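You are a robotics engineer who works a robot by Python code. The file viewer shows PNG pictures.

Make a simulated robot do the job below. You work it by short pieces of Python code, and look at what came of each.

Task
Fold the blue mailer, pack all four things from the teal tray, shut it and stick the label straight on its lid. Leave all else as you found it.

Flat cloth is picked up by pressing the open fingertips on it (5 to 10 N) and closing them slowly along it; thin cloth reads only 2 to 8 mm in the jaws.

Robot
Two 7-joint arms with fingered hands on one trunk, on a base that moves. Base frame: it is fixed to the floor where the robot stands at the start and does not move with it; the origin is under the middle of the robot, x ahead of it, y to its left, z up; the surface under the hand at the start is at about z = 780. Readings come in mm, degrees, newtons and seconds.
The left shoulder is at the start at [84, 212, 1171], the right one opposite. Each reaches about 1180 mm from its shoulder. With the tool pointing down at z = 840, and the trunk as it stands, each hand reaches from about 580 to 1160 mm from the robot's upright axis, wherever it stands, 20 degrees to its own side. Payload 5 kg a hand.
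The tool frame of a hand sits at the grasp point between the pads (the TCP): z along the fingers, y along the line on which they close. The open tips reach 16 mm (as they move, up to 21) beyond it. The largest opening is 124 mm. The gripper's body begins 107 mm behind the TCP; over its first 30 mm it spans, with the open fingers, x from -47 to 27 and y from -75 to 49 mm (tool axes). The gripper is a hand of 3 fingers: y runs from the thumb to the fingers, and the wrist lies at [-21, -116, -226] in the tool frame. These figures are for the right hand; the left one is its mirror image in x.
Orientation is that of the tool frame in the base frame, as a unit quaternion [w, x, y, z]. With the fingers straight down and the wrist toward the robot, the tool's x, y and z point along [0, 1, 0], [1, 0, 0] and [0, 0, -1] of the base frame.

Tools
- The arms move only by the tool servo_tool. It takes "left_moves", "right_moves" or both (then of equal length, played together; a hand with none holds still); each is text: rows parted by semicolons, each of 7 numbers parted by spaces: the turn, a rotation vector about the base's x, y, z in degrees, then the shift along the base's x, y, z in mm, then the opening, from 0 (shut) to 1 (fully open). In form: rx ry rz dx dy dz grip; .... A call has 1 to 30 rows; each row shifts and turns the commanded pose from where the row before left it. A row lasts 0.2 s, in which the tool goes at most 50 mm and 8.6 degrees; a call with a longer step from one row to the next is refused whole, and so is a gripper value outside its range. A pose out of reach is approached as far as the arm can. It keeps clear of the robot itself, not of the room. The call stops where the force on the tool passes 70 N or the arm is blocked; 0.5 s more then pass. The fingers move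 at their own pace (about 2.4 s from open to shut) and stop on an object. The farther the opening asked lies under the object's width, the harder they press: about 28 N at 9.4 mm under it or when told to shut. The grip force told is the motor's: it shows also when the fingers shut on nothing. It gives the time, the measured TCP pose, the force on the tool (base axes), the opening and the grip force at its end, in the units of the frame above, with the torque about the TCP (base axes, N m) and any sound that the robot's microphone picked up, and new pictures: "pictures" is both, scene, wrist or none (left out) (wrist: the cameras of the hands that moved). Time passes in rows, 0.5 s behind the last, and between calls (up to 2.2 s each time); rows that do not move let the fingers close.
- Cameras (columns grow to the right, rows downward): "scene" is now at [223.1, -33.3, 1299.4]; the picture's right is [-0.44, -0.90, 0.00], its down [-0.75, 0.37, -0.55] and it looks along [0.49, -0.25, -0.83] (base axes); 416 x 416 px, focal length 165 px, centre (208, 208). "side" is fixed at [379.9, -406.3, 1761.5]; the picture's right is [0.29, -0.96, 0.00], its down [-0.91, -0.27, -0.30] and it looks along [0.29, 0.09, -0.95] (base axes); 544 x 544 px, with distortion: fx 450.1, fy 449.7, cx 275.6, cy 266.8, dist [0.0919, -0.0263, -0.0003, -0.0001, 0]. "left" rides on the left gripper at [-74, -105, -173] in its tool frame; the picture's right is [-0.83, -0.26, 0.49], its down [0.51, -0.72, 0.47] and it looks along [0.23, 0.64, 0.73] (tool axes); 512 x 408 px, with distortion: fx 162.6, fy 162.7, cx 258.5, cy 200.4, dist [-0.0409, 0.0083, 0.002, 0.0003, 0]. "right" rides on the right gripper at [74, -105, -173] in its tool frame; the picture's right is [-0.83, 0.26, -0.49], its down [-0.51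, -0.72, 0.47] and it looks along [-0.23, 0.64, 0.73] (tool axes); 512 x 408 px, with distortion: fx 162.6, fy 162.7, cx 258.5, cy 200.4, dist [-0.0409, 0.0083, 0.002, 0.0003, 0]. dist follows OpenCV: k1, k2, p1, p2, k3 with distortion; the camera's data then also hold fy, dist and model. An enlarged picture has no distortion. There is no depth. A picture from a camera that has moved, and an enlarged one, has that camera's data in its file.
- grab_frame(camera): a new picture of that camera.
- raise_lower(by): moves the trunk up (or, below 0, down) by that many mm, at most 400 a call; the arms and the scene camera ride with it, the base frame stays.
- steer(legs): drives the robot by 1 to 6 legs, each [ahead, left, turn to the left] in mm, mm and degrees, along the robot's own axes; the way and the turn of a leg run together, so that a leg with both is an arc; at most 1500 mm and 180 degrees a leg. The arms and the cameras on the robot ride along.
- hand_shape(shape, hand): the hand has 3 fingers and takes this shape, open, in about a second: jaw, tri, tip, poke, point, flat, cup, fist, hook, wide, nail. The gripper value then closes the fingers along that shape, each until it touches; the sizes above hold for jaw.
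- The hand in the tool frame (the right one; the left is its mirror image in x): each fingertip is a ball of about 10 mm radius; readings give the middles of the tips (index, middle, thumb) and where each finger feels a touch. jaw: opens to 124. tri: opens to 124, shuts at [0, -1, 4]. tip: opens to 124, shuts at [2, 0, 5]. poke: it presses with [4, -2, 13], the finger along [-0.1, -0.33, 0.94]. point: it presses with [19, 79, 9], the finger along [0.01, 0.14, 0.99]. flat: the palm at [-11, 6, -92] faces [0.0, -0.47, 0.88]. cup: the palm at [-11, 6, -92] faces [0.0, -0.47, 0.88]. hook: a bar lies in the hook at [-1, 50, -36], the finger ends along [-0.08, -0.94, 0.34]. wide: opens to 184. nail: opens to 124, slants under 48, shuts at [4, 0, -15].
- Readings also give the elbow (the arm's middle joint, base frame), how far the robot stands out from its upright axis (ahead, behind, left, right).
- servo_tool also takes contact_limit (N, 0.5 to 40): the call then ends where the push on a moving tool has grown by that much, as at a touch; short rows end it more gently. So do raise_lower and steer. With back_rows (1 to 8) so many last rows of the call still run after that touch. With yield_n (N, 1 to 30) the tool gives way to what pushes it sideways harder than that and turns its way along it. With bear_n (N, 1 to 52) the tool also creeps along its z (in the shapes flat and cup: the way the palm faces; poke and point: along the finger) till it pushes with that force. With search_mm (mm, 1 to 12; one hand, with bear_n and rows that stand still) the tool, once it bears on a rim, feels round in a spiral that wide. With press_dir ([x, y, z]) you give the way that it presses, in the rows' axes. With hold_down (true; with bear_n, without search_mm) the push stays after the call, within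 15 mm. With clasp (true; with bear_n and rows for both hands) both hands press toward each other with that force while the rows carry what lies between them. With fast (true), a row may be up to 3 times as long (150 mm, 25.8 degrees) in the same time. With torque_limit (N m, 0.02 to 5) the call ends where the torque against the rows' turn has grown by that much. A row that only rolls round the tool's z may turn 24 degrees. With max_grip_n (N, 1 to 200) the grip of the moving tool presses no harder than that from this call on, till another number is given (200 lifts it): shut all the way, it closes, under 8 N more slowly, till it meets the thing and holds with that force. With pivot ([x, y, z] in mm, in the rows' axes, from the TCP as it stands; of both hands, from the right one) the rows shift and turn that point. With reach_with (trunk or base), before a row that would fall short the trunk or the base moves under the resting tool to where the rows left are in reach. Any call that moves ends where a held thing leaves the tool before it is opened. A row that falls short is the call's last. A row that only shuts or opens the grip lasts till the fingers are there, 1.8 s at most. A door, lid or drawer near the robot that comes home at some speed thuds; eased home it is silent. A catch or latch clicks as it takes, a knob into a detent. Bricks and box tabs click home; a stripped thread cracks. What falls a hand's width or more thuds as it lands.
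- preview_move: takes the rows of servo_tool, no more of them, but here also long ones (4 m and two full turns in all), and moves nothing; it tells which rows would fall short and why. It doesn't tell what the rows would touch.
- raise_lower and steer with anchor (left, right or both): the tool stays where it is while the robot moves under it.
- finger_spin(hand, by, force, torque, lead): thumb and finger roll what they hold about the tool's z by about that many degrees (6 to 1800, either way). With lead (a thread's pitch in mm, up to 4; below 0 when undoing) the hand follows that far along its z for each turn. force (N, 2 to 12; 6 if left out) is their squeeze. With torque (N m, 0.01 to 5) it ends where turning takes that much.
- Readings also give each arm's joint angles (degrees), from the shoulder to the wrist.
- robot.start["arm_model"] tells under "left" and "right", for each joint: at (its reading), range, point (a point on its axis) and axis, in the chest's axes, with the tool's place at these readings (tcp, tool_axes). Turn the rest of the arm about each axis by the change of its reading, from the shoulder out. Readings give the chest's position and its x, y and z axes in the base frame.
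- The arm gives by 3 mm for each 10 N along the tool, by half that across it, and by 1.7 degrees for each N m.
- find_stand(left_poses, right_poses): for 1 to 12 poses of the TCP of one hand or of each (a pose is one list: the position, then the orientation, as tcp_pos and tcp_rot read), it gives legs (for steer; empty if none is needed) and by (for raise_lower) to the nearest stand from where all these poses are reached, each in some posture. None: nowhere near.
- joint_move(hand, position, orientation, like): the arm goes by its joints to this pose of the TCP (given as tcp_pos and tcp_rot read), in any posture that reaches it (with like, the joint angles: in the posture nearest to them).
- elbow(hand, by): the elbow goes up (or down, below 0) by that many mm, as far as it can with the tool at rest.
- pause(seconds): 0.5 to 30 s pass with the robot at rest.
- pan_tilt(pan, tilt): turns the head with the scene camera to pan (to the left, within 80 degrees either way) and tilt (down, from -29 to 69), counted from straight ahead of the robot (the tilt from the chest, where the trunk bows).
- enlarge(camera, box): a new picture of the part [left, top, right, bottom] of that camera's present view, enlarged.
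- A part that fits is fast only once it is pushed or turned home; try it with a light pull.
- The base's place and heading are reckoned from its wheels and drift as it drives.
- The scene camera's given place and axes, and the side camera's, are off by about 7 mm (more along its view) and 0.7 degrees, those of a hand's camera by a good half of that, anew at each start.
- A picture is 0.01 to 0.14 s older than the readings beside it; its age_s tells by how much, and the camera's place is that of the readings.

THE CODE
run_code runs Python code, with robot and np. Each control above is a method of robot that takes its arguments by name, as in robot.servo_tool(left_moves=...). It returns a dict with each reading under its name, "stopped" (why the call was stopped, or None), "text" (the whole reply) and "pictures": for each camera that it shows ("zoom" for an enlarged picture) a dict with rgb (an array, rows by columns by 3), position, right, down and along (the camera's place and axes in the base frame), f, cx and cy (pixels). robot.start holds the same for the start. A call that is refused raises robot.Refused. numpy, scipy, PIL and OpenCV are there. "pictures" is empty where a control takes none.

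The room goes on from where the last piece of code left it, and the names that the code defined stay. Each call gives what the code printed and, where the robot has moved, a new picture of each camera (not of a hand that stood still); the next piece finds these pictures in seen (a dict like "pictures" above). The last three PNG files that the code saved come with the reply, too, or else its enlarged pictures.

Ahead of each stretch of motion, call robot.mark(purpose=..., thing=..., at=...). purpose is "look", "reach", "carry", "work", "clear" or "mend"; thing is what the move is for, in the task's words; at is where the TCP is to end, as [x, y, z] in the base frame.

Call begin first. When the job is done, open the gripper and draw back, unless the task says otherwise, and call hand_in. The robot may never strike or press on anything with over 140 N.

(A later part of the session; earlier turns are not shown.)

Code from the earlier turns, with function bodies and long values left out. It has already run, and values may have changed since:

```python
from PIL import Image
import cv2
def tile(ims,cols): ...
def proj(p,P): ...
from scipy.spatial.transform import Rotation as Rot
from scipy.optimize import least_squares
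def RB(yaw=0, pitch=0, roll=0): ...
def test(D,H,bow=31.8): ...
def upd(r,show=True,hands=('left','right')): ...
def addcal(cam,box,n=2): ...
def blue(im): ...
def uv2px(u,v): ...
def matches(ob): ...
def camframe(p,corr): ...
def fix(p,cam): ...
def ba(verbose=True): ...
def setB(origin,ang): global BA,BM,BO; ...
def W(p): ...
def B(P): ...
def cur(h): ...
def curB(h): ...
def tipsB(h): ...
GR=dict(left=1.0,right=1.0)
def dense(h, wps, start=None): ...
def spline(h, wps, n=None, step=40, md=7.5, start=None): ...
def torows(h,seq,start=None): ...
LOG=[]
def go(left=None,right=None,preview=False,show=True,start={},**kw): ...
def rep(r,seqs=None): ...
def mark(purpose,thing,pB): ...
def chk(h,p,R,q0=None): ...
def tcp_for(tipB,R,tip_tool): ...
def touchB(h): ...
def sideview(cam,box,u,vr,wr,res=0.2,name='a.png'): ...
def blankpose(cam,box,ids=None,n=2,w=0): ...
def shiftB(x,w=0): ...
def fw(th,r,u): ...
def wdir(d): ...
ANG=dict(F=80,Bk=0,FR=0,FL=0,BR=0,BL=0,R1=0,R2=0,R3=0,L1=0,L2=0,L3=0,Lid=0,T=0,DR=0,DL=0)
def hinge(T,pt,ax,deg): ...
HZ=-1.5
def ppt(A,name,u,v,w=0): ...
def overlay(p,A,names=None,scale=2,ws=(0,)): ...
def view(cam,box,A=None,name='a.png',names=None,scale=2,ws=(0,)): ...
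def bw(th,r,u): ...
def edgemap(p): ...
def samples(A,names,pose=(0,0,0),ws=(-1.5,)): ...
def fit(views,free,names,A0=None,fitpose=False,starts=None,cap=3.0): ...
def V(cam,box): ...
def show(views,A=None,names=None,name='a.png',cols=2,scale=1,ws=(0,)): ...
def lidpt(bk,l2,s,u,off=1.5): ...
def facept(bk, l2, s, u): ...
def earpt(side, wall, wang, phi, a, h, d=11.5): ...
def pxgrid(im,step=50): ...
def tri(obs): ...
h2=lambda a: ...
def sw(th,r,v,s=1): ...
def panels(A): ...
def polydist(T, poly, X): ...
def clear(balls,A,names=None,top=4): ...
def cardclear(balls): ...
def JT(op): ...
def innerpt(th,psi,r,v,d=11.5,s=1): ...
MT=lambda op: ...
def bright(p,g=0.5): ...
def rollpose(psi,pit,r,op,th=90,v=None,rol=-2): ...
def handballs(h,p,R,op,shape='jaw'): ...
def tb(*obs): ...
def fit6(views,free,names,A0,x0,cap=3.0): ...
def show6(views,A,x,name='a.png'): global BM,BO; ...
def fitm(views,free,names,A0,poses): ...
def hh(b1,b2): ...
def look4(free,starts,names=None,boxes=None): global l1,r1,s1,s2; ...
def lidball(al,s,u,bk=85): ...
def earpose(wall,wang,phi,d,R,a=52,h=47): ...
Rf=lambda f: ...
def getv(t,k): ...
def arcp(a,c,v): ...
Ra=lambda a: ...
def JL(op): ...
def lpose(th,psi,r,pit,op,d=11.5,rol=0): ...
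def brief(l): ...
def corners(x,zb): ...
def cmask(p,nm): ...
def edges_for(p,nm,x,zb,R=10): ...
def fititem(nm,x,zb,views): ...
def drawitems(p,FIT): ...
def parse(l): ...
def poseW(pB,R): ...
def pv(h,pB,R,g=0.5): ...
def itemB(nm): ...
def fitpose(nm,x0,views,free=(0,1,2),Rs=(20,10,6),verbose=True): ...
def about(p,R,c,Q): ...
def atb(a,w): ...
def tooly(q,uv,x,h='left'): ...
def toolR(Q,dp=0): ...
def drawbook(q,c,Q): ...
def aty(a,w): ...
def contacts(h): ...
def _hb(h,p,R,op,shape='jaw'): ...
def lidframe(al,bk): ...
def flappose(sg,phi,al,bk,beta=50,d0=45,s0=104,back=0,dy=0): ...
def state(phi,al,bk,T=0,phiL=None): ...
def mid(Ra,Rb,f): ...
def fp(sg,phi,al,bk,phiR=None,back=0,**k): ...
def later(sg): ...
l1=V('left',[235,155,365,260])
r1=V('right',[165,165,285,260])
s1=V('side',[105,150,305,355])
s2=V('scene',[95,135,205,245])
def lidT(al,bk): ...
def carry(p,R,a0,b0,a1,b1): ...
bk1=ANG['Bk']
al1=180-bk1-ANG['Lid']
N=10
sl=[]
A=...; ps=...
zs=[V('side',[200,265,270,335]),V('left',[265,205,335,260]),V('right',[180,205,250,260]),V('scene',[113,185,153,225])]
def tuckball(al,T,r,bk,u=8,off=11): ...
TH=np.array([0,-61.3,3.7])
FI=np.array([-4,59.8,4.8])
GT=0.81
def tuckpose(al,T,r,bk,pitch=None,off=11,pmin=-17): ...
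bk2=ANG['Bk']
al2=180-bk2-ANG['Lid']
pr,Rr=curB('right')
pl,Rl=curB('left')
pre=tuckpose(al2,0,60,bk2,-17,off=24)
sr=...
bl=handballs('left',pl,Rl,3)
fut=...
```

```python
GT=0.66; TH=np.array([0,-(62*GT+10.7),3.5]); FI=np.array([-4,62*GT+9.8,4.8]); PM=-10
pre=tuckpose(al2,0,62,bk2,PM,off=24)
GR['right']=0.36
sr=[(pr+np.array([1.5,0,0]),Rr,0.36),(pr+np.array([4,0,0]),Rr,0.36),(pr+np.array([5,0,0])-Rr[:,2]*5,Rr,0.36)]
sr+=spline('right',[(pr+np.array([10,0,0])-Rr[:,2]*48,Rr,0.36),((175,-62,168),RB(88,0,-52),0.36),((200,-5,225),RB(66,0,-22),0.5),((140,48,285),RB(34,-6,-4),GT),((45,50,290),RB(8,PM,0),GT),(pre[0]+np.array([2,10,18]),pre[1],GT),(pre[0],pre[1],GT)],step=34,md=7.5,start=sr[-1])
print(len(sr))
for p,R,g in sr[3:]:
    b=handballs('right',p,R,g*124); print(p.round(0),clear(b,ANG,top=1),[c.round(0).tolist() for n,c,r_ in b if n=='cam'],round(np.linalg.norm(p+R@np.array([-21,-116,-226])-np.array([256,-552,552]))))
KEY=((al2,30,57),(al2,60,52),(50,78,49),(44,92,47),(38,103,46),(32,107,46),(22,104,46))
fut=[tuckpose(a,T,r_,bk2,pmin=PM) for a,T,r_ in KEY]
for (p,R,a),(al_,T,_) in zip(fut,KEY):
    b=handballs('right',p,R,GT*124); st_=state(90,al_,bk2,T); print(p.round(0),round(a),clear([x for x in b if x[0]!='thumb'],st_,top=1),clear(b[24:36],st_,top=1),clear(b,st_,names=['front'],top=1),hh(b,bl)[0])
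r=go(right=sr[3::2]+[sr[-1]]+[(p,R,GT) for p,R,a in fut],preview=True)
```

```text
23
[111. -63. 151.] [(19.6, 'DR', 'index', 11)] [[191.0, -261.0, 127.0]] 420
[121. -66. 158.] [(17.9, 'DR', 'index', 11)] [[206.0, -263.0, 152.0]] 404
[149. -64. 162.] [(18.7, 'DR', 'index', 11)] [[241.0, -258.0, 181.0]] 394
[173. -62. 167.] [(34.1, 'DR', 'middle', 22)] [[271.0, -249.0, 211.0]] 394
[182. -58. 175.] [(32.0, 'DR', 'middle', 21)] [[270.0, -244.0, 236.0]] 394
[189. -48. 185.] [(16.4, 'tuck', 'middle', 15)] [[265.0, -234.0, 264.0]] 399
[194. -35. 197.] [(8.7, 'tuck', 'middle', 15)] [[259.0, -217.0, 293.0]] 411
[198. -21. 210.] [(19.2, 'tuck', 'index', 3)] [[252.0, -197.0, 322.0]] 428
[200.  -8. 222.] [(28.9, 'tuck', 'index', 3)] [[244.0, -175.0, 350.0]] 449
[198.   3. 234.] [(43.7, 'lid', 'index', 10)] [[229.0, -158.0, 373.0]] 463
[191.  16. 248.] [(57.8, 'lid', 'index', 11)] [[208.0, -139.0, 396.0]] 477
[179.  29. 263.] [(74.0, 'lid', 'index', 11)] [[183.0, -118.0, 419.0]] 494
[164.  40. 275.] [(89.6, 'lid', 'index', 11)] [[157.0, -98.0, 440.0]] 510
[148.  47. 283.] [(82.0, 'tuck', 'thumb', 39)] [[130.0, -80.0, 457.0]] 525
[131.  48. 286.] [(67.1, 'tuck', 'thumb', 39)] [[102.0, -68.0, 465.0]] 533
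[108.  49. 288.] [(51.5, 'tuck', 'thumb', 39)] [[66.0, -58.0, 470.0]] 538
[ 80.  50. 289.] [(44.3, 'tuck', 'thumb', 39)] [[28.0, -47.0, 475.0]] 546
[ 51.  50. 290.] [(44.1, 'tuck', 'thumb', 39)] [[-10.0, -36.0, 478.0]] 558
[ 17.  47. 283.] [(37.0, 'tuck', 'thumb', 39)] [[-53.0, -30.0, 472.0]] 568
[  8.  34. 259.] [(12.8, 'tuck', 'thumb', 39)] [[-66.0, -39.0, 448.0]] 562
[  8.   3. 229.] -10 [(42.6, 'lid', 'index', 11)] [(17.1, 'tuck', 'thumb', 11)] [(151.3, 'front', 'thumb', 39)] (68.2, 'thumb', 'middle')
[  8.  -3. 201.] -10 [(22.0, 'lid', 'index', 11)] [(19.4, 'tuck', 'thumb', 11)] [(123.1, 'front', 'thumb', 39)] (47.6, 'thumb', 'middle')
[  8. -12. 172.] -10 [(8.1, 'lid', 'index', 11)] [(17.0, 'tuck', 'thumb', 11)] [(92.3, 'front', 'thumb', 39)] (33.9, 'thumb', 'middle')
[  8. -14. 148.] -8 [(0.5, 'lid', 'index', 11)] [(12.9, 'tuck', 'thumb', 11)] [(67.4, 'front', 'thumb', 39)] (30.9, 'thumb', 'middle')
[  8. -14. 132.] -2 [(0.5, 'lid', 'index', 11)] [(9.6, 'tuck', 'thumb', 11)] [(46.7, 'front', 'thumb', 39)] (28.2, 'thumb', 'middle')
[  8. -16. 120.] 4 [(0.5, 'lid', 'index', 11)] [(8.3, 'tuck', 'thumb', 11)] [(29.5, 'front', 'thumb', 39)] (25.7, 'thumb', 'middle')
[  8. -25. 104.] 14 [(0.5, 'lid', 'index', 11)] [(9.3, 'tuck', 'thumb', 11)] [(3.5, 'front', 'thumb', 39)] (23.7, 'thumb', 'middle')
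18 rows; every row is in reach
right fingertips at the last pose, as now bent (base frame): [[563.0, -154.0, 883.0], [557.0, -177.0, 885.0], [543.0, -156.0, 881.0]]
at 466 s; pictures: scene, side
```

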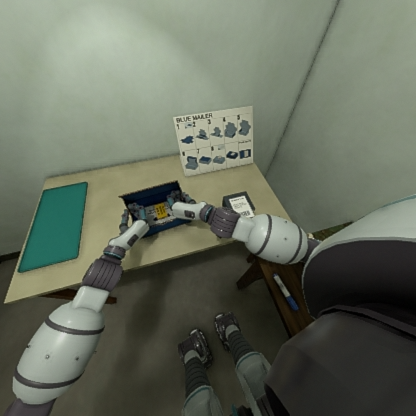

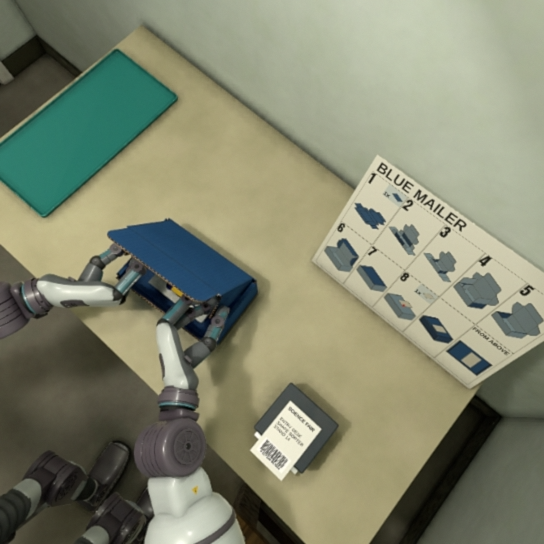

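```python
GR['right']=0.36
sr=[(pr+np.array([1.5,0,0]),Rr,0.36),(pr+np.array([4,0,0]),Rr,0.36),(pr+np.array([5,0,0])-Rr[:,2]*5,Rr,0.36)]
sr+=spline('right',[(pr+np.array([10,0,0])-Rr[:,2]*48,Rr,0.36),((190,-60,168),RB(88,0,-52),0.36),((218,-3,225),RB(66,0,-22),0.5),((148,48,283),RB(34,-6,-4),GT),((45,48,288),RB(8,PM,0),GT),(pre[0]+np.array([2,10,18]),pre[1],GT),(pre[0],pre[1],GT)],step=34,md=7.5,start=sr[-1])
print(min(clear(handballs('right',p,R,g*124),ANG,top=1)[0] for p,R,g in sr[3:-1]))
mark('reach','tuck flap of the blue mailer lid',pre[0])
r=go(right=sr); rep(r,['left'])
look4(['Bk','Lid','DR','DL'],[{'DR':89}],names=['floor','front','back','lid','tuck','R1','DR','DL','L1'],boxes=dict(side=[90,170,300,380],scene=[95,145,205,255],left=[130,80,420,320],right=[150,170,420,400]))
```

```text
(16.8, 'DR', 'index', 11)
t 471.4 stopped: None
  | left_touch: [[-6.5, -2.5, 6.7], [17.1, -0.1, 3.7], [-1.0, -6.1, 1.6]]
  | right joints allow a turn about the tool's z of: [100.0, -240.0]
right tcpB [  7.3  35.4 259.9] err [-0.7  1.1  1. ] 0.4deg F [-0.1 -0.6  0.9] T [-0.04 -0.   -0.01] open 80.9 gf 0.1
   tips [[-2.5, 84.1, 247.6], [22.4, 83.2, 247.0], [7.3, -16.4, 264.7]] tool [[9.8, 50.1, 4.1], [-15.1, 49.3, 4.7], [0.0, -51.8, 3.9]]
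   q [73.4, 29.2, -57.5, 114.4, 40.7, -105.5, 68.4] elbowB [ 422. -156.  336.]
t 471.4 stopped: None
  | left_touch: [[-6.5, -2.5, 6.7], [17.1, -0.1, 3.7], [-1.0, -6.1, 1.6]]
  | right joints allow a turn about the tool's z of: [100.0, -240.0]
left tcpB [-101.5  -19.4  136.9]  F [-0.1 -0.8  2.9] T [-0.03 -0.03 -0.03] open 2.6 gf 7.9
   tips [[-97.8, -14.8, 128.8], [-95.3, -13.3, 152.6], [-116.2, -18.6, 135.9]] tool [[-7.9, 3.5, 5.1], [15.6, 8.0, 3.7], [0.4, -14.6, 2.5]]
   q [12.1, 38.2, -31.4, 122.2, -9.6, -10.1, -43.8] elbowB [-450. -614.  164.]
fit {'Bk': 86.5, 'Lid': 38.7, 'DR': 89.6, 'DL': 78.4} [4.98 1.78 0.16] cost 1.43
at 471 s; pictures: scene, right, side, a.png
```

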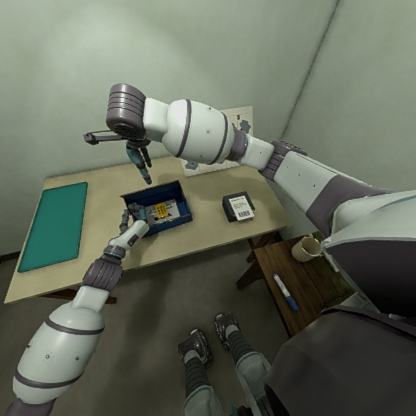

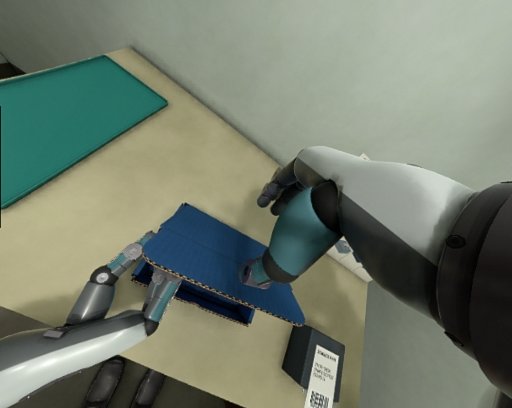

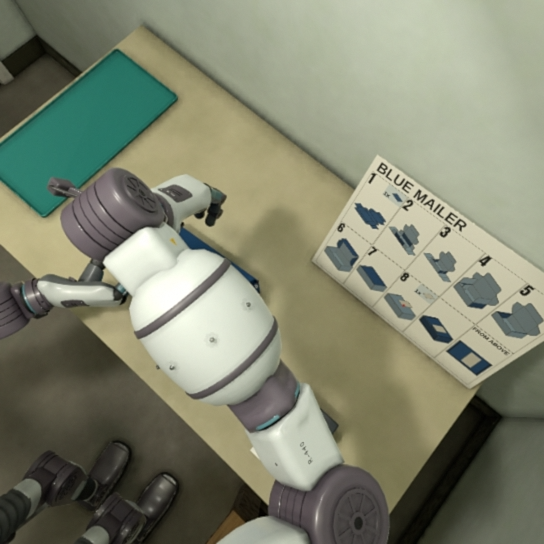

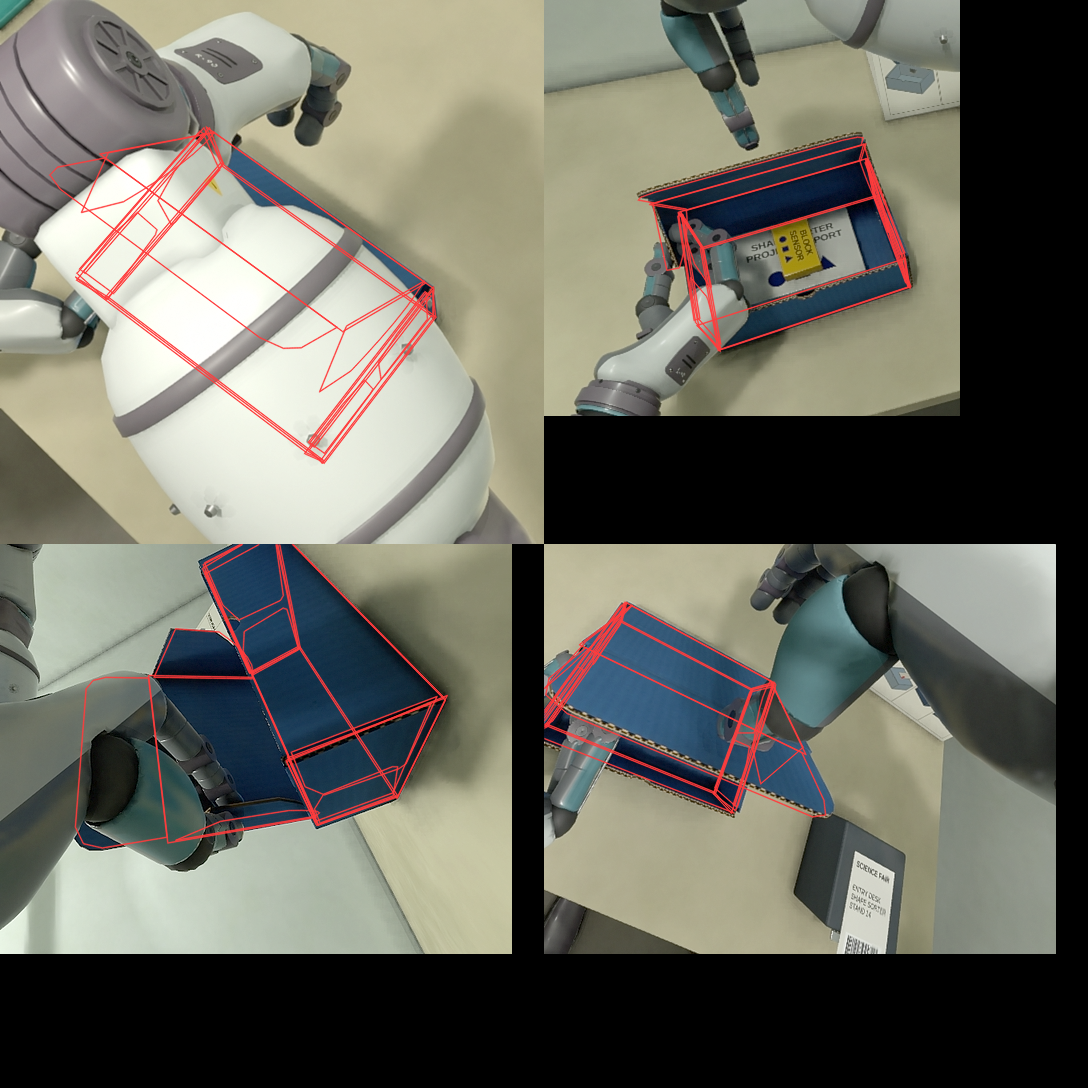

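```python
ANG.update(DL=90,DR=89.5); bk2=ANG['Bk']; al2=180-bk2-ANG['Lid']; print(al2,bk2)
TH=np.array([0,-51.7,3.7]); FI=np.array([-3,49.8,4.6])
sr=[tuckpose(al2,0,62,bk2,PM,off=16)[:2]+(GT,)]
for T in np.arange(3,61,5.7): sr.append(tuckpose(al2,T,62-T/6,bk2,PM,off=11.5)[:2]+(GT,))
mark('work','tuck flap of the blue mailer lid (fold)',sr[-1][0])
r=go(right=sr); rep(r,['left']); print(touchB('right'))
ANG.update(T=60)
look4(['Bk','Lid','T'],[{},{'T':52}],names=['floor','front','lid','tuck','R1','DR','L1'],boxes=dict(side=[90,170,300,380],scene=[95,145,205,255],left=[130,80,420,320],right=[140,150,400,380]))
```

```text
54.789050147851725 86.54498841654379
t 474.4 stopped: None
  | left_touch: [[-7.6, -4.1, 6.2], [16.7, 1.1, 4.8], [-3.2, -6.9, 1.5]]
  | right_touch: [-, -, [4.5, -58.1, 16.3]]
  | right joints allow a turn about the tool's z of: [90.0, -240.0]
right tcpB [  8.1  -7.  200.2] err [ 0.1 -1.2  0.8] 0.9deg F [1.5 0.3 5.9] T [-0.34  0.05  0.09] open 83.2 gf 0.1
   tips [[-1.7, 41.4, 186.7], [23.2, 40.5, 186.3], [9.0, -57.5, 206.4]] tool [[9.8, 50.1, 4.1], [-15.1, 49.3, 4.7], [-0.9, -50.8, 3.4]]
   q [68.0, 31.2, -60.2, 118.4, 37.5, -103.7, 71.1] elbowB [ 435. -190.  306.]
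t 474.4 stopped: None
  | left_touch: [[-7.6, -4.1, 6.2], [16.7, 1.1, 4.8], [-3.2, -6.9, 1.5]]
  | right_touch: [-, -, [4.5, -58.1, 16.3]]
  | right joints allow a turn about the tool's z of: [90.0, -240.0]
left tcpB [-107.9  -19.1  135.9]  F [-0.4 -0.4 -5.7] T [ 0.07  0.02 -0.01] open 1.9 gf 8.1
   tips [[-104.3, -14.5, 127.8], [-101.1, -13.4, 152.6], [-123.6, -17.5, 132.6]] tool [[-7.9, 3.5, 5.1], [16.5, 8.6, 3.1], [-1.8, -15.6, 3.5]]
   q [12.0, 38.1, -31.4, 122.0, -9.7, -9.9, -43.9] elbowB [-456. -614.  164.]
[array([  3.6, -67.1, 195.1])]
fit {'Bk': 83.4, 'Lid': 47.3, 'T': 77.8} [ -3.92  13.16 -10.  ] cost 1.70
at 474 s; pictures: scene, right, side, a.png
```

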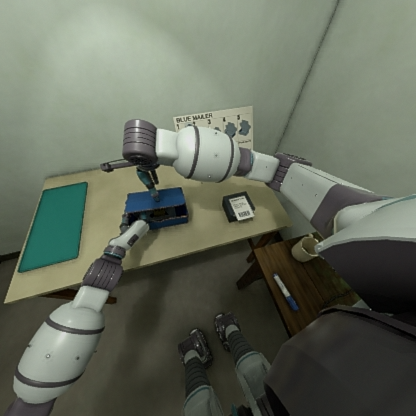

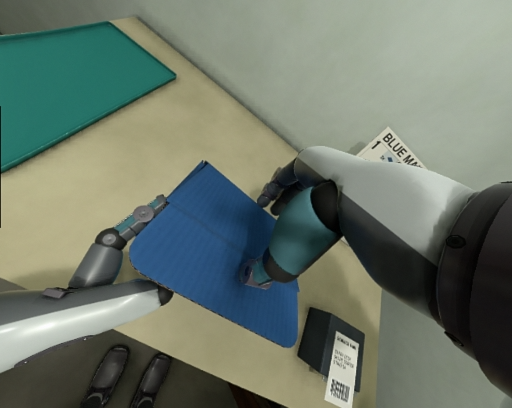

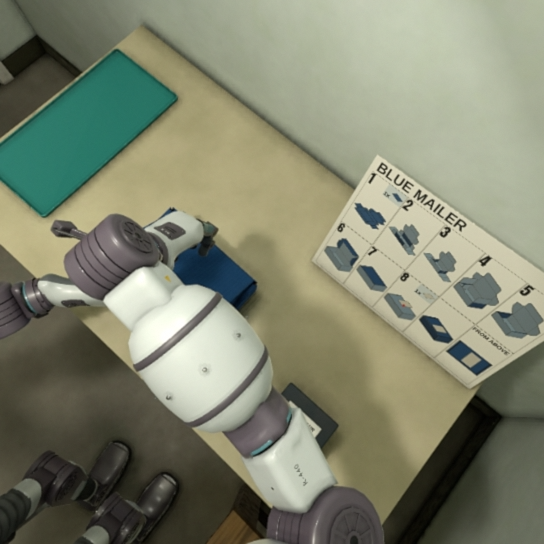

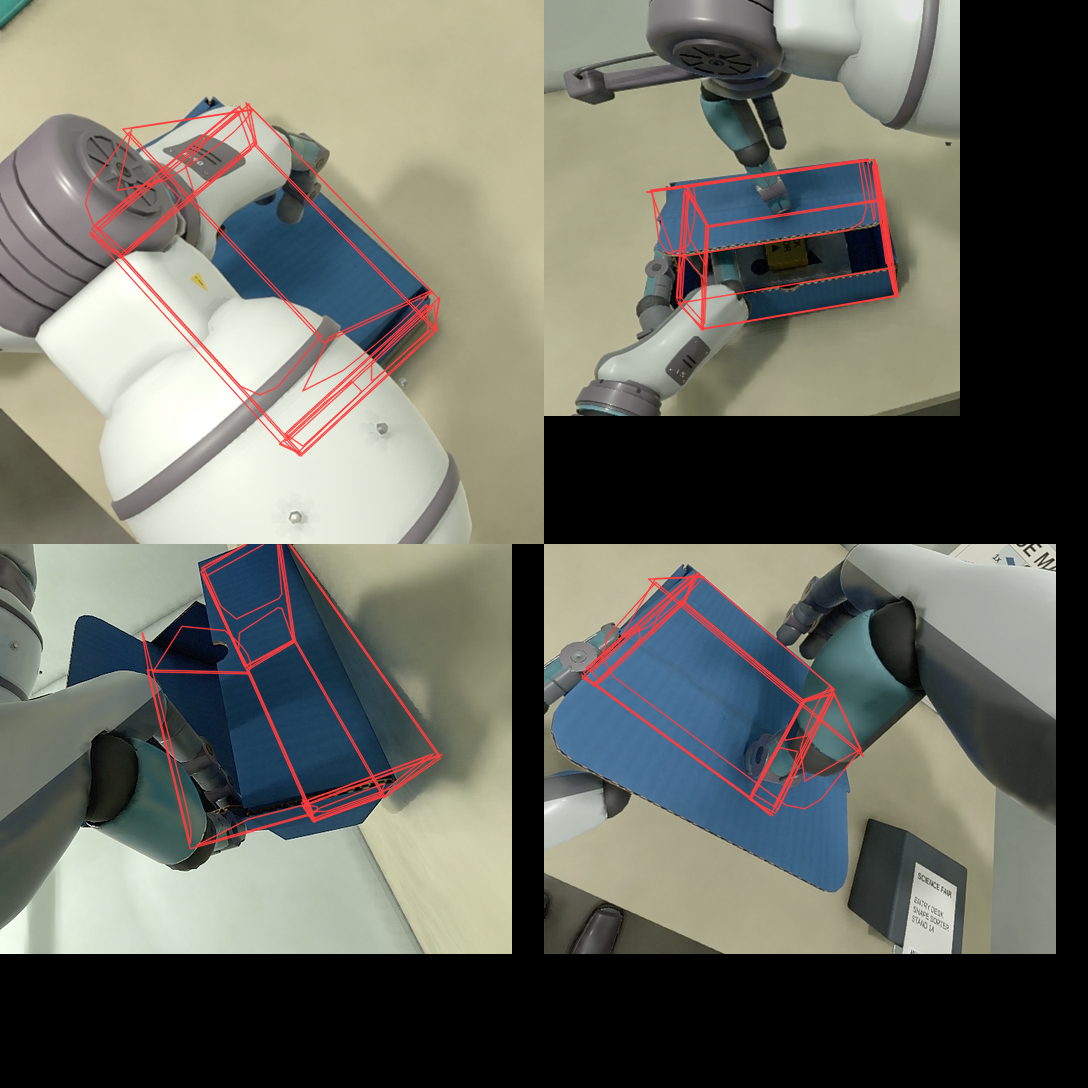

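```python
a_old=BA+10.0; Bo=BO.copy(); setB(Bo,a_old); setB(Bo-BM@np.array([-3.92,13.16,0]),a_old); print(BO,BA,curB('left')[0])
ANG.update(Bk=86.5,Lid=38.7,T=60)
l1=V('left',[150,60,430,300]); s2=V('scene',[110,165,200,255]); r1=V('right',[110,140,350,360]); s1=V('side',[130,190,280,340])
Image.fromarray(tile([cv2.resize(bright(q,0.6)['rgb'],None,fx=1.4,fy=1.4,interpolation=cv2.INTER_CUBIC) for q in (l1,s2,r1,s1)],2)).save('a.png')
```

```text
[ 579.40653467 -166.53726276  782.28646588] -19.64745876387333 [-107.89809884  -19.09715383  135.91353412]
at 474 s; pictures: a.png
```

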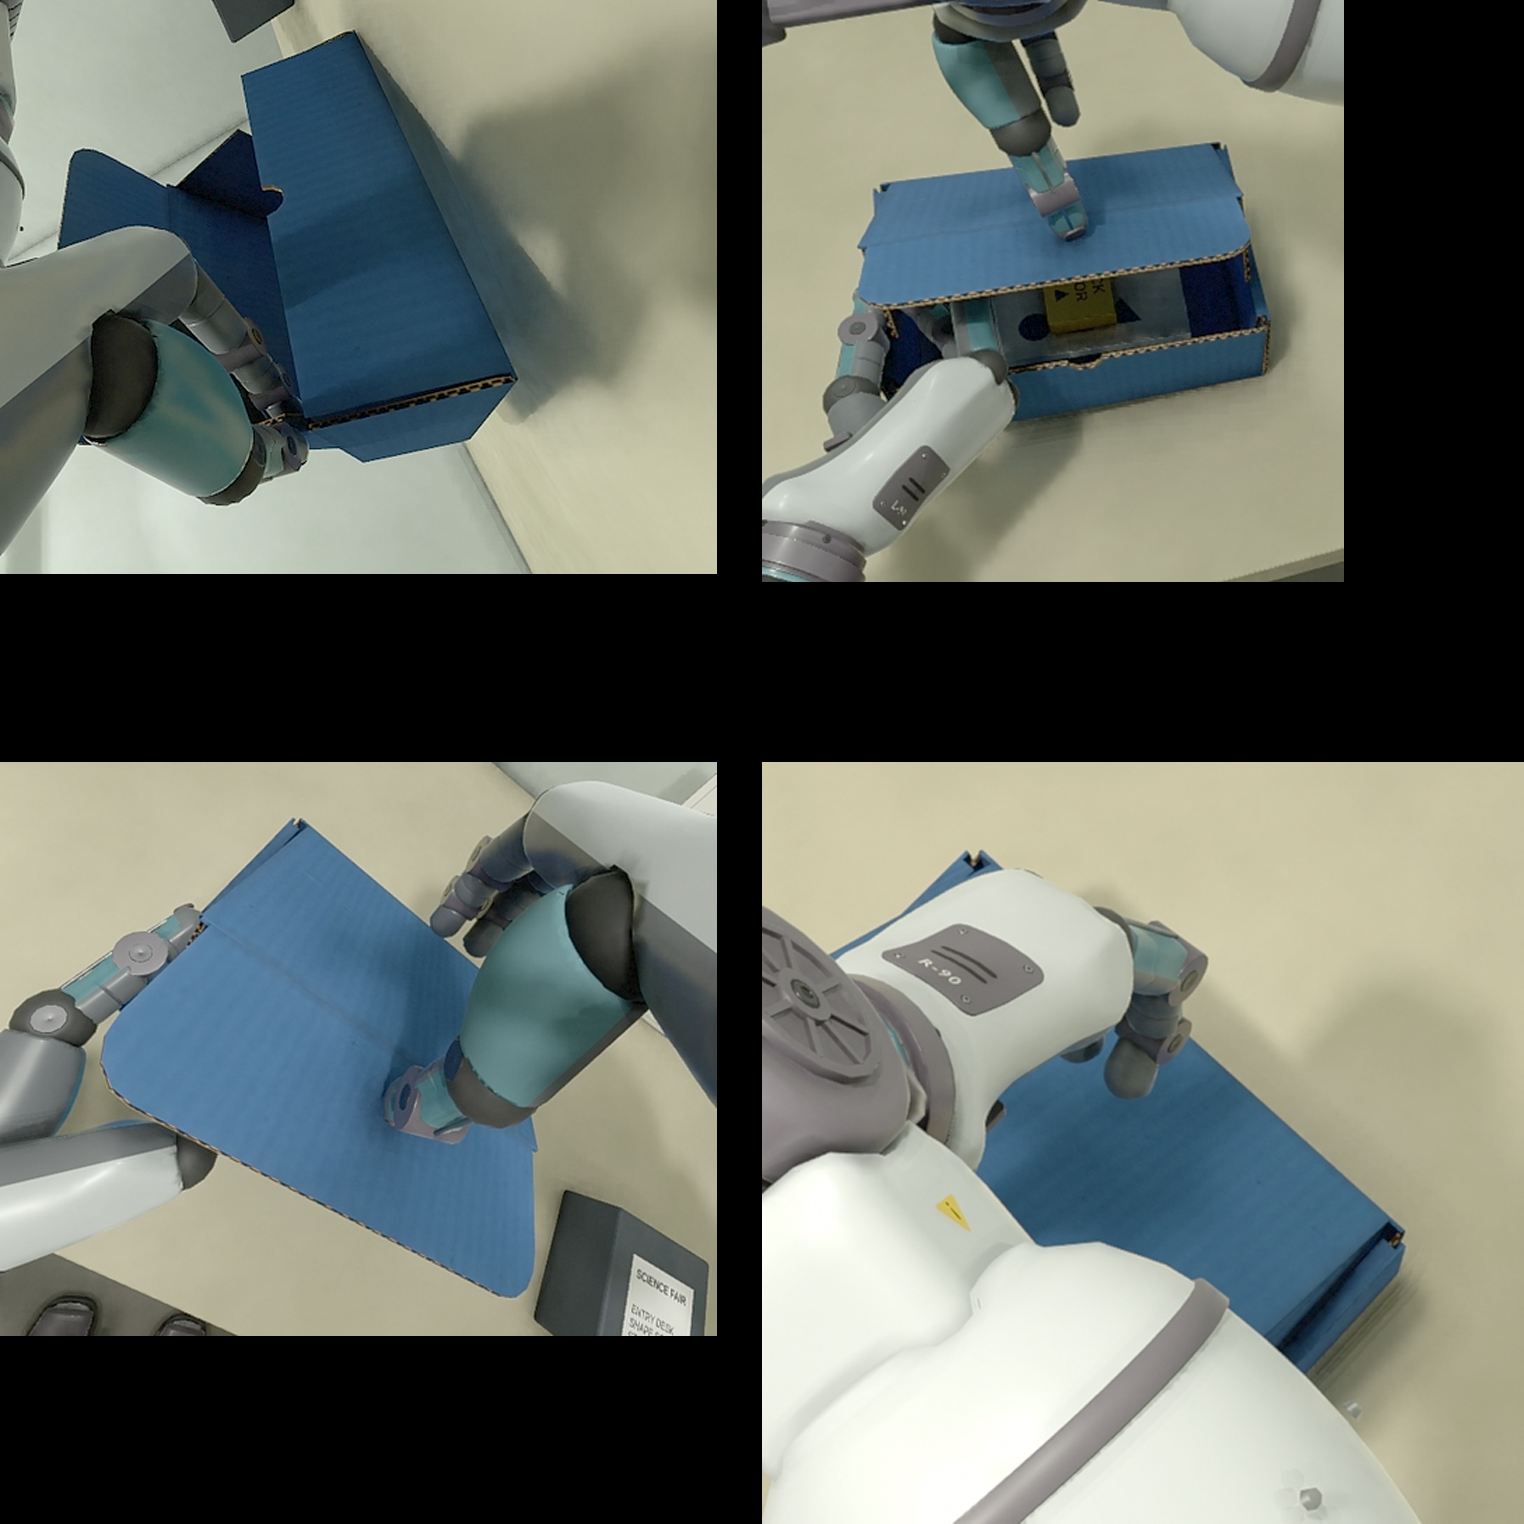

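```python
def ppt(A,n,a,b): T,poly=panels(A)[n]; return (T@np.array([a,b,HZ,1.]))[:3]
VW=[l1,s2,r1,s1]; off=[(0,0),(762,0),(0,762),(762,762)]
obs=[(0,'front',118,-154.3,(241,75)),(0,'floor',121,-78,(353,32)),(0,'floor',-121,-78,(516,379)),(0,'front',-118,-154.3,(303,420)),(0,'floor',-121,78,(470,438)),(0,'L1',-200,78,(362,461)),(0,'DR',178.5,273,(238,129)),(0,'lid',110,304,(170,186)),
(1,'lid',-110,304,(860,245)),(1,'lid',110,304,(1243,196)),(1,'lid',-110,154.5,(886,184)),(1,'lid',110,154.5,(1216,145)),(1,'front',118,-154.3,(1269,320)),(1,'floor',121,-78,(1266,375)),
(2,'lid',-110,154.5,(303,822)),(2,'lid',-110,304,(200,917)),(2,'lid',110,304,(537,1150)),(3,'lid',110,154.5,(1385,1222)),(1,'tuck',-99,369,(864,298)),(1,'tuck',99,369,(1247,251)),(2,'tuck',-99,369,(105,1085)),(2,'tuck',99,369,(522,1295))]
def f(x):
    A=dict(ANG,Bk=x[6],Lid=x[7],T=x[8]); Q=Rot.from_rotvec(np.radians(x[3:6])).as_matrix(); out=[]
    for k,n,a,b,uv in obs:
        P=W(x[:3]+Q@ppt(A,n,a,b)); e=proj(VW[k],P)-(np.array(uv)-off[k]+0.5)/1.4
        out+=list(e*np.linalg.norm(P-VW[k]['position'])/VW[k]['f'])
    return np.array(out+[(x[6]-86.5)*0.5])
s=least_squares(f,[0,0,15,5,8,-5,86.5,50,15],loss='soft_l1'); print(s.x.round(1),np.round(s.fun,0))
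A6,x6=fit6(VW,['Bk','Lid','T'],['floor','front','lid','tuck','DR','L1'],dict(ANG,Bk=s.x[6],Lid=s.x[7],T=s.x[8]),s.x[:6],cap=1.5)
def pose6(x): return x[:3],Rot.from_rotvec(np.radians(x[3:6])).as_matrix()
def show6(views,A,x,name='a.png'):
    global BO,BM
    o,M=BO.copy(),BM.copy(); t,Q=pose6(x); BO=o+M@t; BM=M@Q
    try: show(views,A,names=['floor','front','back','lid','tuck','DR','DL','L1','R1'],name=name)
    finally: BO,BM=o,M
show6([bright(q,0.7) for q in VW],A6,x6)
t6,Q6=pose6(x6); print('alpha rel',180-A6['Bk']-A6['Lid'])
for a,b in((120,-77),(-120,-77),(-120,77),(120,77)): print((a,b),(t6+Q6@np.array([a,b,-3.])).round(1))
def inpanel(P,n,A=None): T=panels(A or A6)[n][0]; return (np.linalg.inv(T)@np.r_[Q6.T@(P-t6),1])[:3].round(1)
print('thumb R on tuck',inpanel(tipsB('right')[2],'tuck'),inpanel(touchB('right')[0],'tuck'),'fingers',[inpanel(t,'lid') for t in tipsB('right')[:2]])
print('left tips on DL',[inpanel(t,'DL') for t in tipsB('left')],'in box',[(Q6.T@(t-t6)).round(0) for t in tipsB('left')])
```

```text
[-15.3   7.3  18.4   1.    7.7  -5.   88.4  54.4  13.4] [ 2.  4. -0. -1. -3. -1. -0. -2. -1.  1. -2. -2.  0.  1. -1. -2. -2.  0.
  0. -2.  4.  1. -6.  1. -2.  4. -1.  0.  2.  4. -1.  0. -1.  0.  1.  0.
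  2.  3. -1. -2. -4. -8.  0. -4.  1.]
[-15.4   6.7  18.9   2.8   7.5  -5.1] {'Bk': np.float64(85.2), 'Lid': np.float64(56.3), 'T': np.float64(12.1)} 0.39
alpha rel 38.46482635930554
(120, -77) [ 95.6 -80.   -3.3]
(-120, -77) [-141.4  -59.5   28.4]
(-120, 77) [-127.2   93.7   35.1]
(120, 77) [109.8  73.2   3.4]
thumb R on tuck [  4.8 332.3 -13.9] [  1.8 336.7   1. ] fingers [array([-11.6, 242.3, -47.2]), array([ 13.1, 242.9, -50.2])]
left tips on DL [array([-160. ,  252.7,    8.2]), array([-139. ,  266.2,    7.9]), array([-160.9,  257.8,  -11.2])] in box [array([-100.,  -24.,   98.]), array([-101.,  -22.,  123.]), array([-120.,  -29.,  100.])]
at 474 s; pictures: a.png
```

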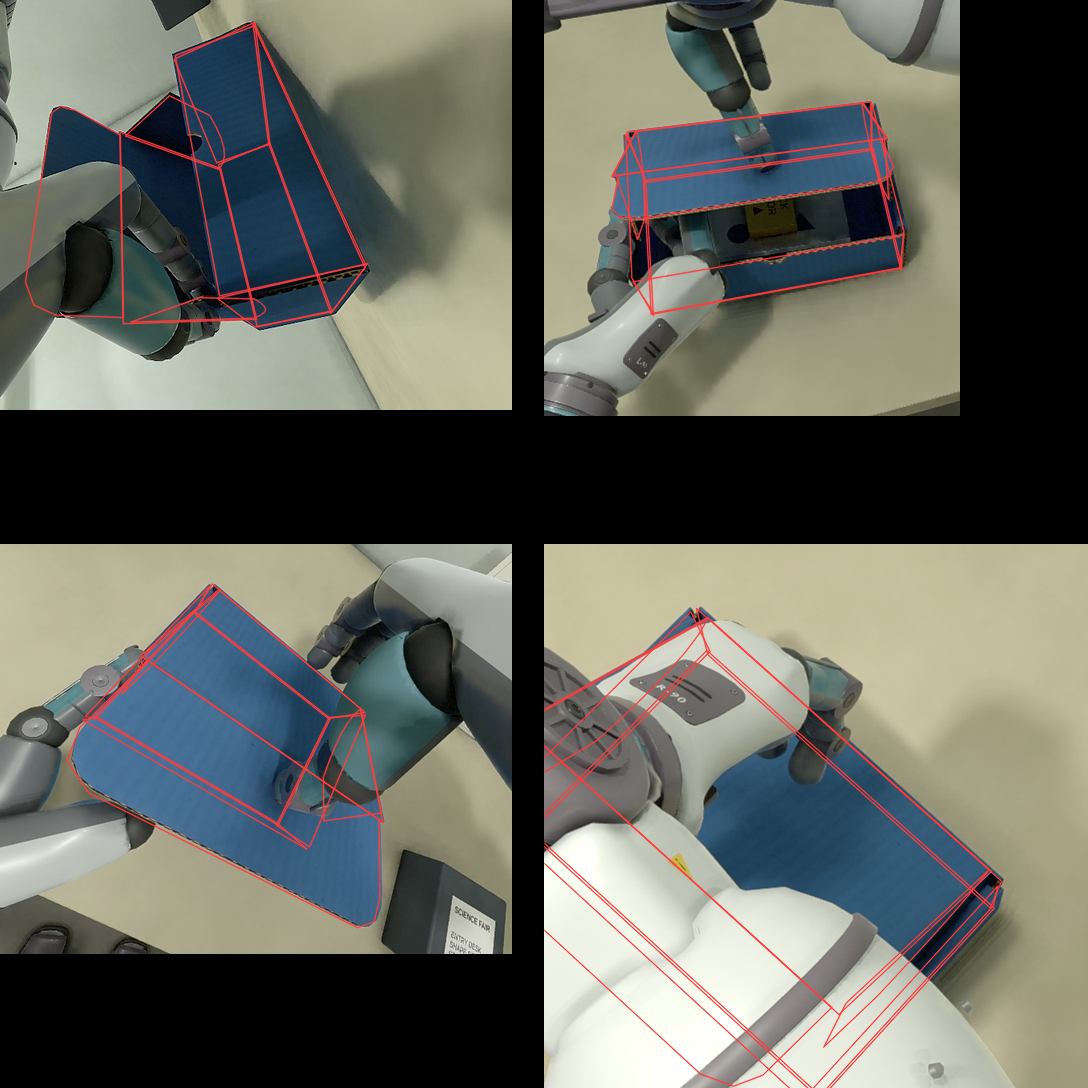

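```python
def brief2(l):
    d=parse(l); out=[d.get('clock')]
    for h in('left','right'):
        F=BM.T@np.array(eval(d.get(h+'_mean force',d.get(h+'_wrist_force'))))
        out.append('%s p%s F%s op%s'%(h[0],B(np.array(eval(d[h+'_tcp_pos']))).round(0).astype(int).tolist(),F.round(1).tolist(),d[h+'_opening'])+(' T' if h+'_touch' in d else ''))
    return ' | '.join(out)
for i in range(0,72): 
    try: print(i,brief2(LOG[i]))
    except Exception as e: print(i,e)
pl,Rl=curB('left'); bl=[(n,Q6.T@(c-t6),r_) for n,c,r_ in handballs('left',pl,Rl,2)]
print(clear(bl,A6,names=['tuck','lid','front','L1','L2','L3'],top=6))
```

```text
0 29.3 | l p[-136, -27, 34] F[-0.3, 0.6, -0.6] op97.5 | r p[64, -154, 59] F[0.5, -0.1, -0.7] op40.4
1 31.2 | l p[-137, -27, 15] F[-0.1, 0.5, 0.5] op97.7 T | r p[64, -154, 59] F[-0.9, -0.2, -0.2] op40.4
2 34.2 | l p[-136, -27, 15] F[-1.7, -1.4, 15.3] op99.2 T | r p[63, -147, 4] F[0.1, 0.3, 1.0] op44.4
3 36.1 | l p[-136, -27, 15] F[-3.4, -0.7, 13.7] op98.2 T | r p[64, -146, -5] F[-0.1, 0.4, 1.0] op45.7 T
4 37.0 | l p[-136, -27, 15] F[-3.4, -0.7, 14.7] op98.7 T | r p[63, -145, -5] F[0.0, -0.4, 1.0] op45.8 T
5 38.4 | l p[-136, -27, 16] F[-3.4, -0.4, 14.5] op98.7 T | r p[63, -141, -4] F[-0.5, -1.2, -0.2] op44.8 T
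6 40.2 | l p[-135, -27, 16] F[-1.3, 0.7, 13.7] op98.7 T | r p[62, -133, 18] F[0.0, -0.3, 0.3] op66.8
7 43.0 | l p[-137, -27, 15] F[-0.8, 1.2, 24.2] op100.6 T | r p[62, -140, 16] F[-0.5, -0.3, 0.8] op57.2
8 44.8 | l p[-137, -27, 15] F[-1.1, 0.9, 23.6] op98.2 T | r p[63, -141, 10] F[0.9, 0.2, 1.6] op57.2 T
9 46.8 | l p[-137, -27, 15] F[-0.2, 1.0, 23.2] op98.1 T | r p[61, -132, 11] F[1.2, -2.4, 2.8] op57.3 T
10 49.1 | l p[-135, -27, 16] F[-1.0, -1.0, 25.0] op99.4 T | r p[60, -129, 24] F[0.2, 0.3, -0.5] op56.9
11 50.2 | l p[-135, -27, 15] F[0.9, -0.0, 23.2] op97.4 T | r p[52, -137, 20] F[0.9, -0.0, 0.5] op56.9
12 51.9 | l p[-135, -27, 15] F[1.0, 0.4, 23.8] op97.1 T | r p[51, -137, 16] F[1.4, 0.2, 2.1] op57.1 T
13 53.4 | l p[-135, -27, 15] F[1.2, 0.9, 23.0] op97.1 T | r p[51, -133, 16] F[0.2, -2.5, 1.6] op56.9 T
14 56.6 | l p[-135, -26, 16] F[-0.4, 1.2, 23.0] op97.1 T | r p[52, -128, 35] F[2.8, -4.4, -3.6] op57.0 T
15 59.8 | l p[-136, -26, 16] F[0.1, 2.0, 23.6] op97.1 T | r p[47, -100, 76] F[1.6, -3.1, -2.1] op57.1 T
16 62.0 | l p[-136, -26, 16] F[0.5, 2.6, 23.6] op97.1 T | r p[40, -39, 89] F[0.0, -2.8, 1.8] op57.1 T
17 63.2 | l p[-136, -26, 16] F[-0.1, 2.2, 23.3] op97.1 T | r p[45, -73, 89] F[0.4, -1.0, -0.4] op57.1 T
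18 65.2 | l p[-136, -26, 16] F[0.7, 2.3, 23.3] op97.1 T | r p[36, -6, 64] F[-0.4, -2.5, 4.2] op56.9 T
19 66.9 | l p[-136, -26, 16] F[0.7, 0.7, 23.2] op97.1 T | r p[46, -69, 81] F[-0.1, -0.3, -0.8] op57.2 T
20 70.5 | l p[-236, -92, 25] F[0.3, 0.2, 0.2] op98.7 | r p[-71, 213, 79] F[0.3, -0.8, 0.6] op45.1
21 74.5 | l p[-242, -38, 23] F[0.5, 0.5, 0.4] op92.9 | r p[-106, 333, 6] F[-0.1, 0.5, 0.0] op45.1
22 75.9 | l p[-241, -39, 15] F[-0.1, 1.1, 25.0] op88.0 T | r p[-105, 331, 8] F[-0.2, -0.4, 0.0] op45.1
23 78.5 | l p[-241, -39, 15] F[0.4, 0.7, 24.7] op87.3 T | r p[-107, 334, -4] F[-1.2, -0.3, 1.8] op45.1 T
24 80.2 | l p[-241, -38, 15] F[-0.2, 0.3, 22.8] op87.2 T | r p[-106, 330, -2] F[0.5, 1.7, 2.5] op44.5 T
25 84.5 | l p[-241, -38, 15] F[1.3, 0.8, 24.4] op87.2 T | r p[-105, 320, 45] F[0.1, 0.0, -0.6] op42.9
26 86.0 | l p[-241, -38, 15] F[0.2, 0.4, 22.8] op87.2 T | r p[-107, 334, 4] F[0.3, -0.1, 0.1] op44.4
27 88.3 | l p[-241, -38, 15] F[0.7, -0.6, 23.8] op87.2 T | r p[-107, 335, -4] F[0.2, -1.4, 0.7] op45.2 T
28 90.4 | l p[-242, -38, 15] F[0.5, -0.3, 23.9] op87.3 T | r p[-104, 324, -3] F[-0.6, 2.9, 1.6] op46.5 T
29 93.8 | l p[-242, -38, 15] F[1.1, -0.9, 24.0] op87.2 T | r p[-104, 321, 27] F[0.1, 5.0, 0.5] op45.1 T
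30 98.9 | l p[-242, -38, 15] F[0.6, -0.7, 23.1] op87.3 T | r p[-99, 261, 155] F[-0.2, -0.5, 0.3] op45.4
31 101.4 | l p[-242, -38, 15] F[0.1, -1.5, 23.5] op87.3 T | r p[-59, 339, 1] F[0.3, 1.0, -1.1] op45.4
32 104.3 | l p[-242, -38, 15] F[1.6, -0.7, 35.4] op86.8 T | r p[-59, 338, -4] F[0.2, -0.5, 2.1] op45.2 T
33 106.5 | l p[-242, -38, 15] F[1.4, -1.4, 35.9] op86.6 T | r p[-57, 329, -3] F[-0.6, 2.7, 2.5] op46.7 T
34 113.0 | l p[-242, -38, 15] F[1.5, -2.1, 35.7] op87.0 T | r p[-53, 285, 143] F[0.3, 1.7, -0.1] op46.4 T
35 116.9 | l p[-242, -38, 15] F[1.3, -1.6, 35.8] op87.0 T | r p[-39, 140, 253] F[-0.2, 1.1, 0.6] op44.6 T
36 122.3 | l p[-242, -38, 15] F[1.6, -1.6, 36.0] op87.1 T | r p[-4, -150, 187] F[-0.1, -0.1, 0.9] op45.0 T
37 127.2 | l p[-242, -38, 15] F[1.1, -1.9, 36.0] op87.1 T | r p[-15, 20, 45] F[-0.1, 2.4, 0.7] op47.0 T
38 128.7 | l p[-242, -39, 14] F[2.0, -1.6, 37.3] op87.4 T | r p[-12, 8, 37] F[-2.4, 7.1, 11.6] op44.8 T
39 133.0 | l p[-242, -39, 14] F[1.5, -1.8, 35.6] op87.4 T | r p[226, 111, 42] F[-0.9, -0.1, 0.2] op85.5
40 137.6 | l p[-242, -37, 15] F[-0.3, -3.3, 35.5] op87.8 T | r p[134, 32, 45] F[0.2, 1.1, 0.5] op88.2 T
41 138.6 | l p[-244, -39, 15] F[-0.8, -2.3, 34.1] op87.6 T | r p[147, 47, 46] F[0.0, 0.5, 0.9] op86.4 T
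42 140.3 | l p[-242, -37, 15] F[-0.2, -2.6, 37.4] op87.5 T | r p[227, 92, 30] F[0.7, 0.0, 0.0] op86.9
43 142.1 | l p[-240, -38, 33] F[0.6, -0.7, -0.4] op87.3 | r p[228, 94, 29] F[0.3, -0.3, 0.6] op86.9
44 144.7 | l p[-69, -37, 23] F[0.2, 0.2, 0.6] op99.9 | r p[228, 93, 29] F[-1.0, 1.2, -0.2] op86.9
45 146.0 | l p[-70, -36, 17] F[-0.4, 1.3, 27.7] op102.8 T | r p[227, 91, 28] F[-0.2, -0.1, 0.1] op86.9
46 149.0 | l p[-70, -37, 17] F[-0.8, -2.0, 24.8] op101.7 T | r p[196, 12, 45] F[0.8, -0.5, -0.3] op88.2 T
47 150.9 | l p[-69, -37, 15] F[-0.7, -1.5, 26.3] op101.7 T | r p[134, 22, 41] F[0.3, -0.5, -0.2] op90.3 T
48 153.2 | l p[-69, -37, 15] F[-1.2, -2.8, 26.0] op100.7 T | r p[121, 40, 37] F[0.4, -0.4, 0.4] op90.8 T
49 156.4 | l p[-69, -37, 16] F[-1.3, -3.2, 26.3] op102.1 T | r p[202, -201, 37] F[0.7, 0.6, 0.2] op89.7
50 158.7 | l p[-69, -37, 15] F[-1.3, -2.4, 26.0] op101.2 T | r p[189, -111, 40] F[1.5, 0.3, 0.2] op87.6 T
51 160.7 | l p[-68, -37, 15] F[-0.8, -1.8, 25.4] op101.3 T | r p[124, -107, 38] F[-0.4, 0.1, 0.5] op88.1 T
52 162.9 | l p[-69, -37, 15] F[-1.3, -2.4, 24.6] op99.4 T | r p[253, -30, 22] F[0.2, 0.6, 0.7] op56.0
53 165.1 | l p[-69, -36, 15] F[-0.8, 0.4, 24.9] op101.0 T | r p[252, -27, 13] F[-0.1, -0.4, 0.8] op57.0 T
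54 167.0 | l p[-69, -36, 15] F[-0.7, 0.9, 24.4] op101.9 T | r p[245, -27, 14] F[4.7, 0.3, 3.6] op56.8 T
55 171.3 | l p[-69, -36, 15] F[-0.3, 0.8, 24.1] op100.4 T | r p[226, -28, 86] F[2.2, 0.4, -0.2] op56.9 T
56 176.0 | l p[-69, -36, 15] F[-1.4, 0.5, 25.4] op100.5 T | r p[27, -20, 151] F[1.2, 0.9, 0.8] op56.9 T
57 179.3 | l p[-69, -36, 15] F[-0.4, 1.5, 24.4] op100.5 T | r p[216, 130, 156] F[-0.5, -0.2, -0.5] op87.2
58 182.9 | l p[-55, -107, 30] F[-0.0, 0.1, 0.7] op119.0 T | r p[152, 112, 62] F[0.2, -0.0, 0.4] op87.2
59 186.9 | l p[-55, -90, 18] F[-0.9, -9.5, 25.2] op107.7 T | r p[151, 111, 62] F[-0.0, 0.4, 0.2] op87.2
60 190.5 | l p[-55, -90, 17] F[-0.5, -9.3, 24.7] op107.7 T | r p[152, 66, 62] F[-0.3, 0.6, 0.6] op87.5
61 192.9 | l p[-55, -77, 16] F[0.0, -3.1, 23.2] op84.5 T | r p[150, 66, 60] F[0.3, 0.3, 0.1] op88.2
62 196.3 | l p[-55, -77, 16] F[0.4, 3.4, 24.2] op81.1 T | r p[316, 74, 96] F[-0.5, 0.6, 0.4] op88.2
63 207.3 | l p[-55, -77, 16] F[-0.2, 2.5, 24.3] op81.3 T | r p[268, -19, 70] F[0.2, -0.0, 0.2] op55.3
64 215.7 | l p[-55, -77, 16] F[0.5, 2.6, 24.2] op81.3 T | r p[106, -24, 113] F[0.8, -1.1, 1.1] op55.8 T
65 218.9 | l p[-55, -77, 16] F[0.9, 1.8, 25.9] op81.5 T | r p[94, -20, 67] F[0.9, -1.2, 2.3] op52.7 T
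66 222.2 | l p[-206, -35, 101] F[-0.5, -0.1, -0.3] op124.1 | r p[95, -18, 70] F[0.4, 0.7, 1.6] op51.1 T
67 226.4 | l p[-166, -26, 57] F[0.3, -0.3, 1.2] op183.5 T | r p[95, -19, 69] F[1.5, -0.2, 1.3] op52.0 T
68 228.0 | l p[-162, -31, 54] F[-1.6, -1.3, 2.4] op183.3 T | r p[95, -19, 70] F[0.7, 0.0, 1.0] op51.6 T
69 229.6 | l p[-167, -29, 59] F[-0.9, -1.0, 2.8] op176.3 T | r p[95, -19, 70] F[1.0, 0.3, 0.5] op52.2 T
70 231.8 | l p[-166, -28, 60] F[-1.5, -0.7, 3.6] op172.2 T | r p[95, -19, 70] F[2.0, 0.5, 0.9] op50.9 T
71 234.6 | l p[-168, -28, 59] F[-0.3, -0.3, 2.4] op172.3 T | r p[95, -19, 70] F[1.2, 0.2, 0.8] op51.4 T
[(13.1, 'L1', 'thumb', 37), (13.1, 'L2', 'thumb', 37), (13.9, 'L3', 'thumb', 39), (16.4, 'front', 'thumb', 31), (17.2, 'lid', 'middle', 23), (18.6, 'L2', 'index', 11)]
at 474 s; pictures: none, as the robot has not moved
```

```python
bk2=86.5; al2=54.8
sr=[tuckpose(al2,T,62-T/6,bk2,PM,off=12.5)[:2]+(GT,) for T in np.arange(54,2,-5.7)]
sr+=[tuckpose(al2,0,63,bk2,PM,off=17)[:2]+(GT,),tuckpose(al2,0,63,bk2,PM,off=22)[:2]+(GT,)]
mark('mend','blue mailer (let it settle on the table)',sr[-1][0])
r=go(right=sr); rep(r,['left'])
VW=[V('left',[130,60,430,320]),V('scene',[100,150,205,255]),V('right',[110,160,350,380]),V('side',[130,190,290,350])]
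best=None
for x0,L in (([-10,4,0,0,0,-4],39),([-12,5,8,1,3,-4],46),([0,0,0,0,0,0],39)):
    A6,x6=fit6(VW,['Bk','Lid','T'],['floor','front','lid','tuck','DR','L1'],dict(ANG,Bk=86,Lid=L,T=2),x0,cap=2)
    if best is None: best=(A6,x6)
show6([bright(q,0.7) for q in VW],*best)
```

```text
t 477.6 stopped: None
  | left_touch: [[-7.0, -3.2, 6.9], [17.1, 0.5, 4.8], [0.0, -5.4, 2.1]]
  | right joints allow a turn about the tool's z of: [100.0, -240.0]
right tcpB [  7.3  29.7 256.6] err [-0.7  0.9 -0.2] 0.7deg F [ 0.6 -1.1 -0.7] T [ 0.02  0.02 -0.03] open 83.2 gf 0.0
   tips [[-2.6, 78.4, 244.4], [22.3, 77.6, 244.0], [7.4, -22.2, 261.1]] tool [[9.8, 50.1, 4.1], [-15.1, 49.3, 4.7], [0.0, -51.9, 4.0]]
   q [72.9, 30.1, -57.7, 115.7, 40.3, -105.4, 68.5] elbowB [ 426. -164.  330.]
t 477.6 stopped: None
  | left_touch: [[-7.0, -3.2, 6.9], [17.1, 0.5, 4.8], [0.0, -5.4, 2.1]]
  | right joints allow a turn about the tool's z of: [100.0, -240.0]
left tcpB [-107.6  -20.3  136.9]  F [-2.3 -0.4  0.2] T [-0.07  0.01  0.01] open 0.6 gf 7.9
   tips [[-103.9, -15.7, 128.8], [-101.8, -13.0, 152.7], [-122.9, -18.3, 135.8]] tool [[-7.9, 3.5, 5.1], [15.9, 7.8, 4.8], [0.5, -15.0, 3.6]]
   q [12.1, 38.2, -31.4, 122.2, -9.5, -10.1, -43.8] elbowB [-456. -613.  167.]
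[ 0.5  3.   1.7  4.5  0.7 -5.4] {'Bk': np.float64(78.5), 'Lid': np.float64(48.2), 'T': np.float64(0.1)} 0.71
[ 1.1  7.3 -0.2  4.2  1.1 -6. ] {'Bk': np.float64(81.7), 'Lid': np.float64(45.4), 'T': np.float64(11.7)} 0.72
[ 0.9 -4.6  3.1  1.5 -0.1 -5. ] {'Bk': np.float64(88.3), 'Lid': np.float64(35.8), 'T': np.float64(6.0)} 0.63
at 478 s; pictures: scene, right, side, a.png
```

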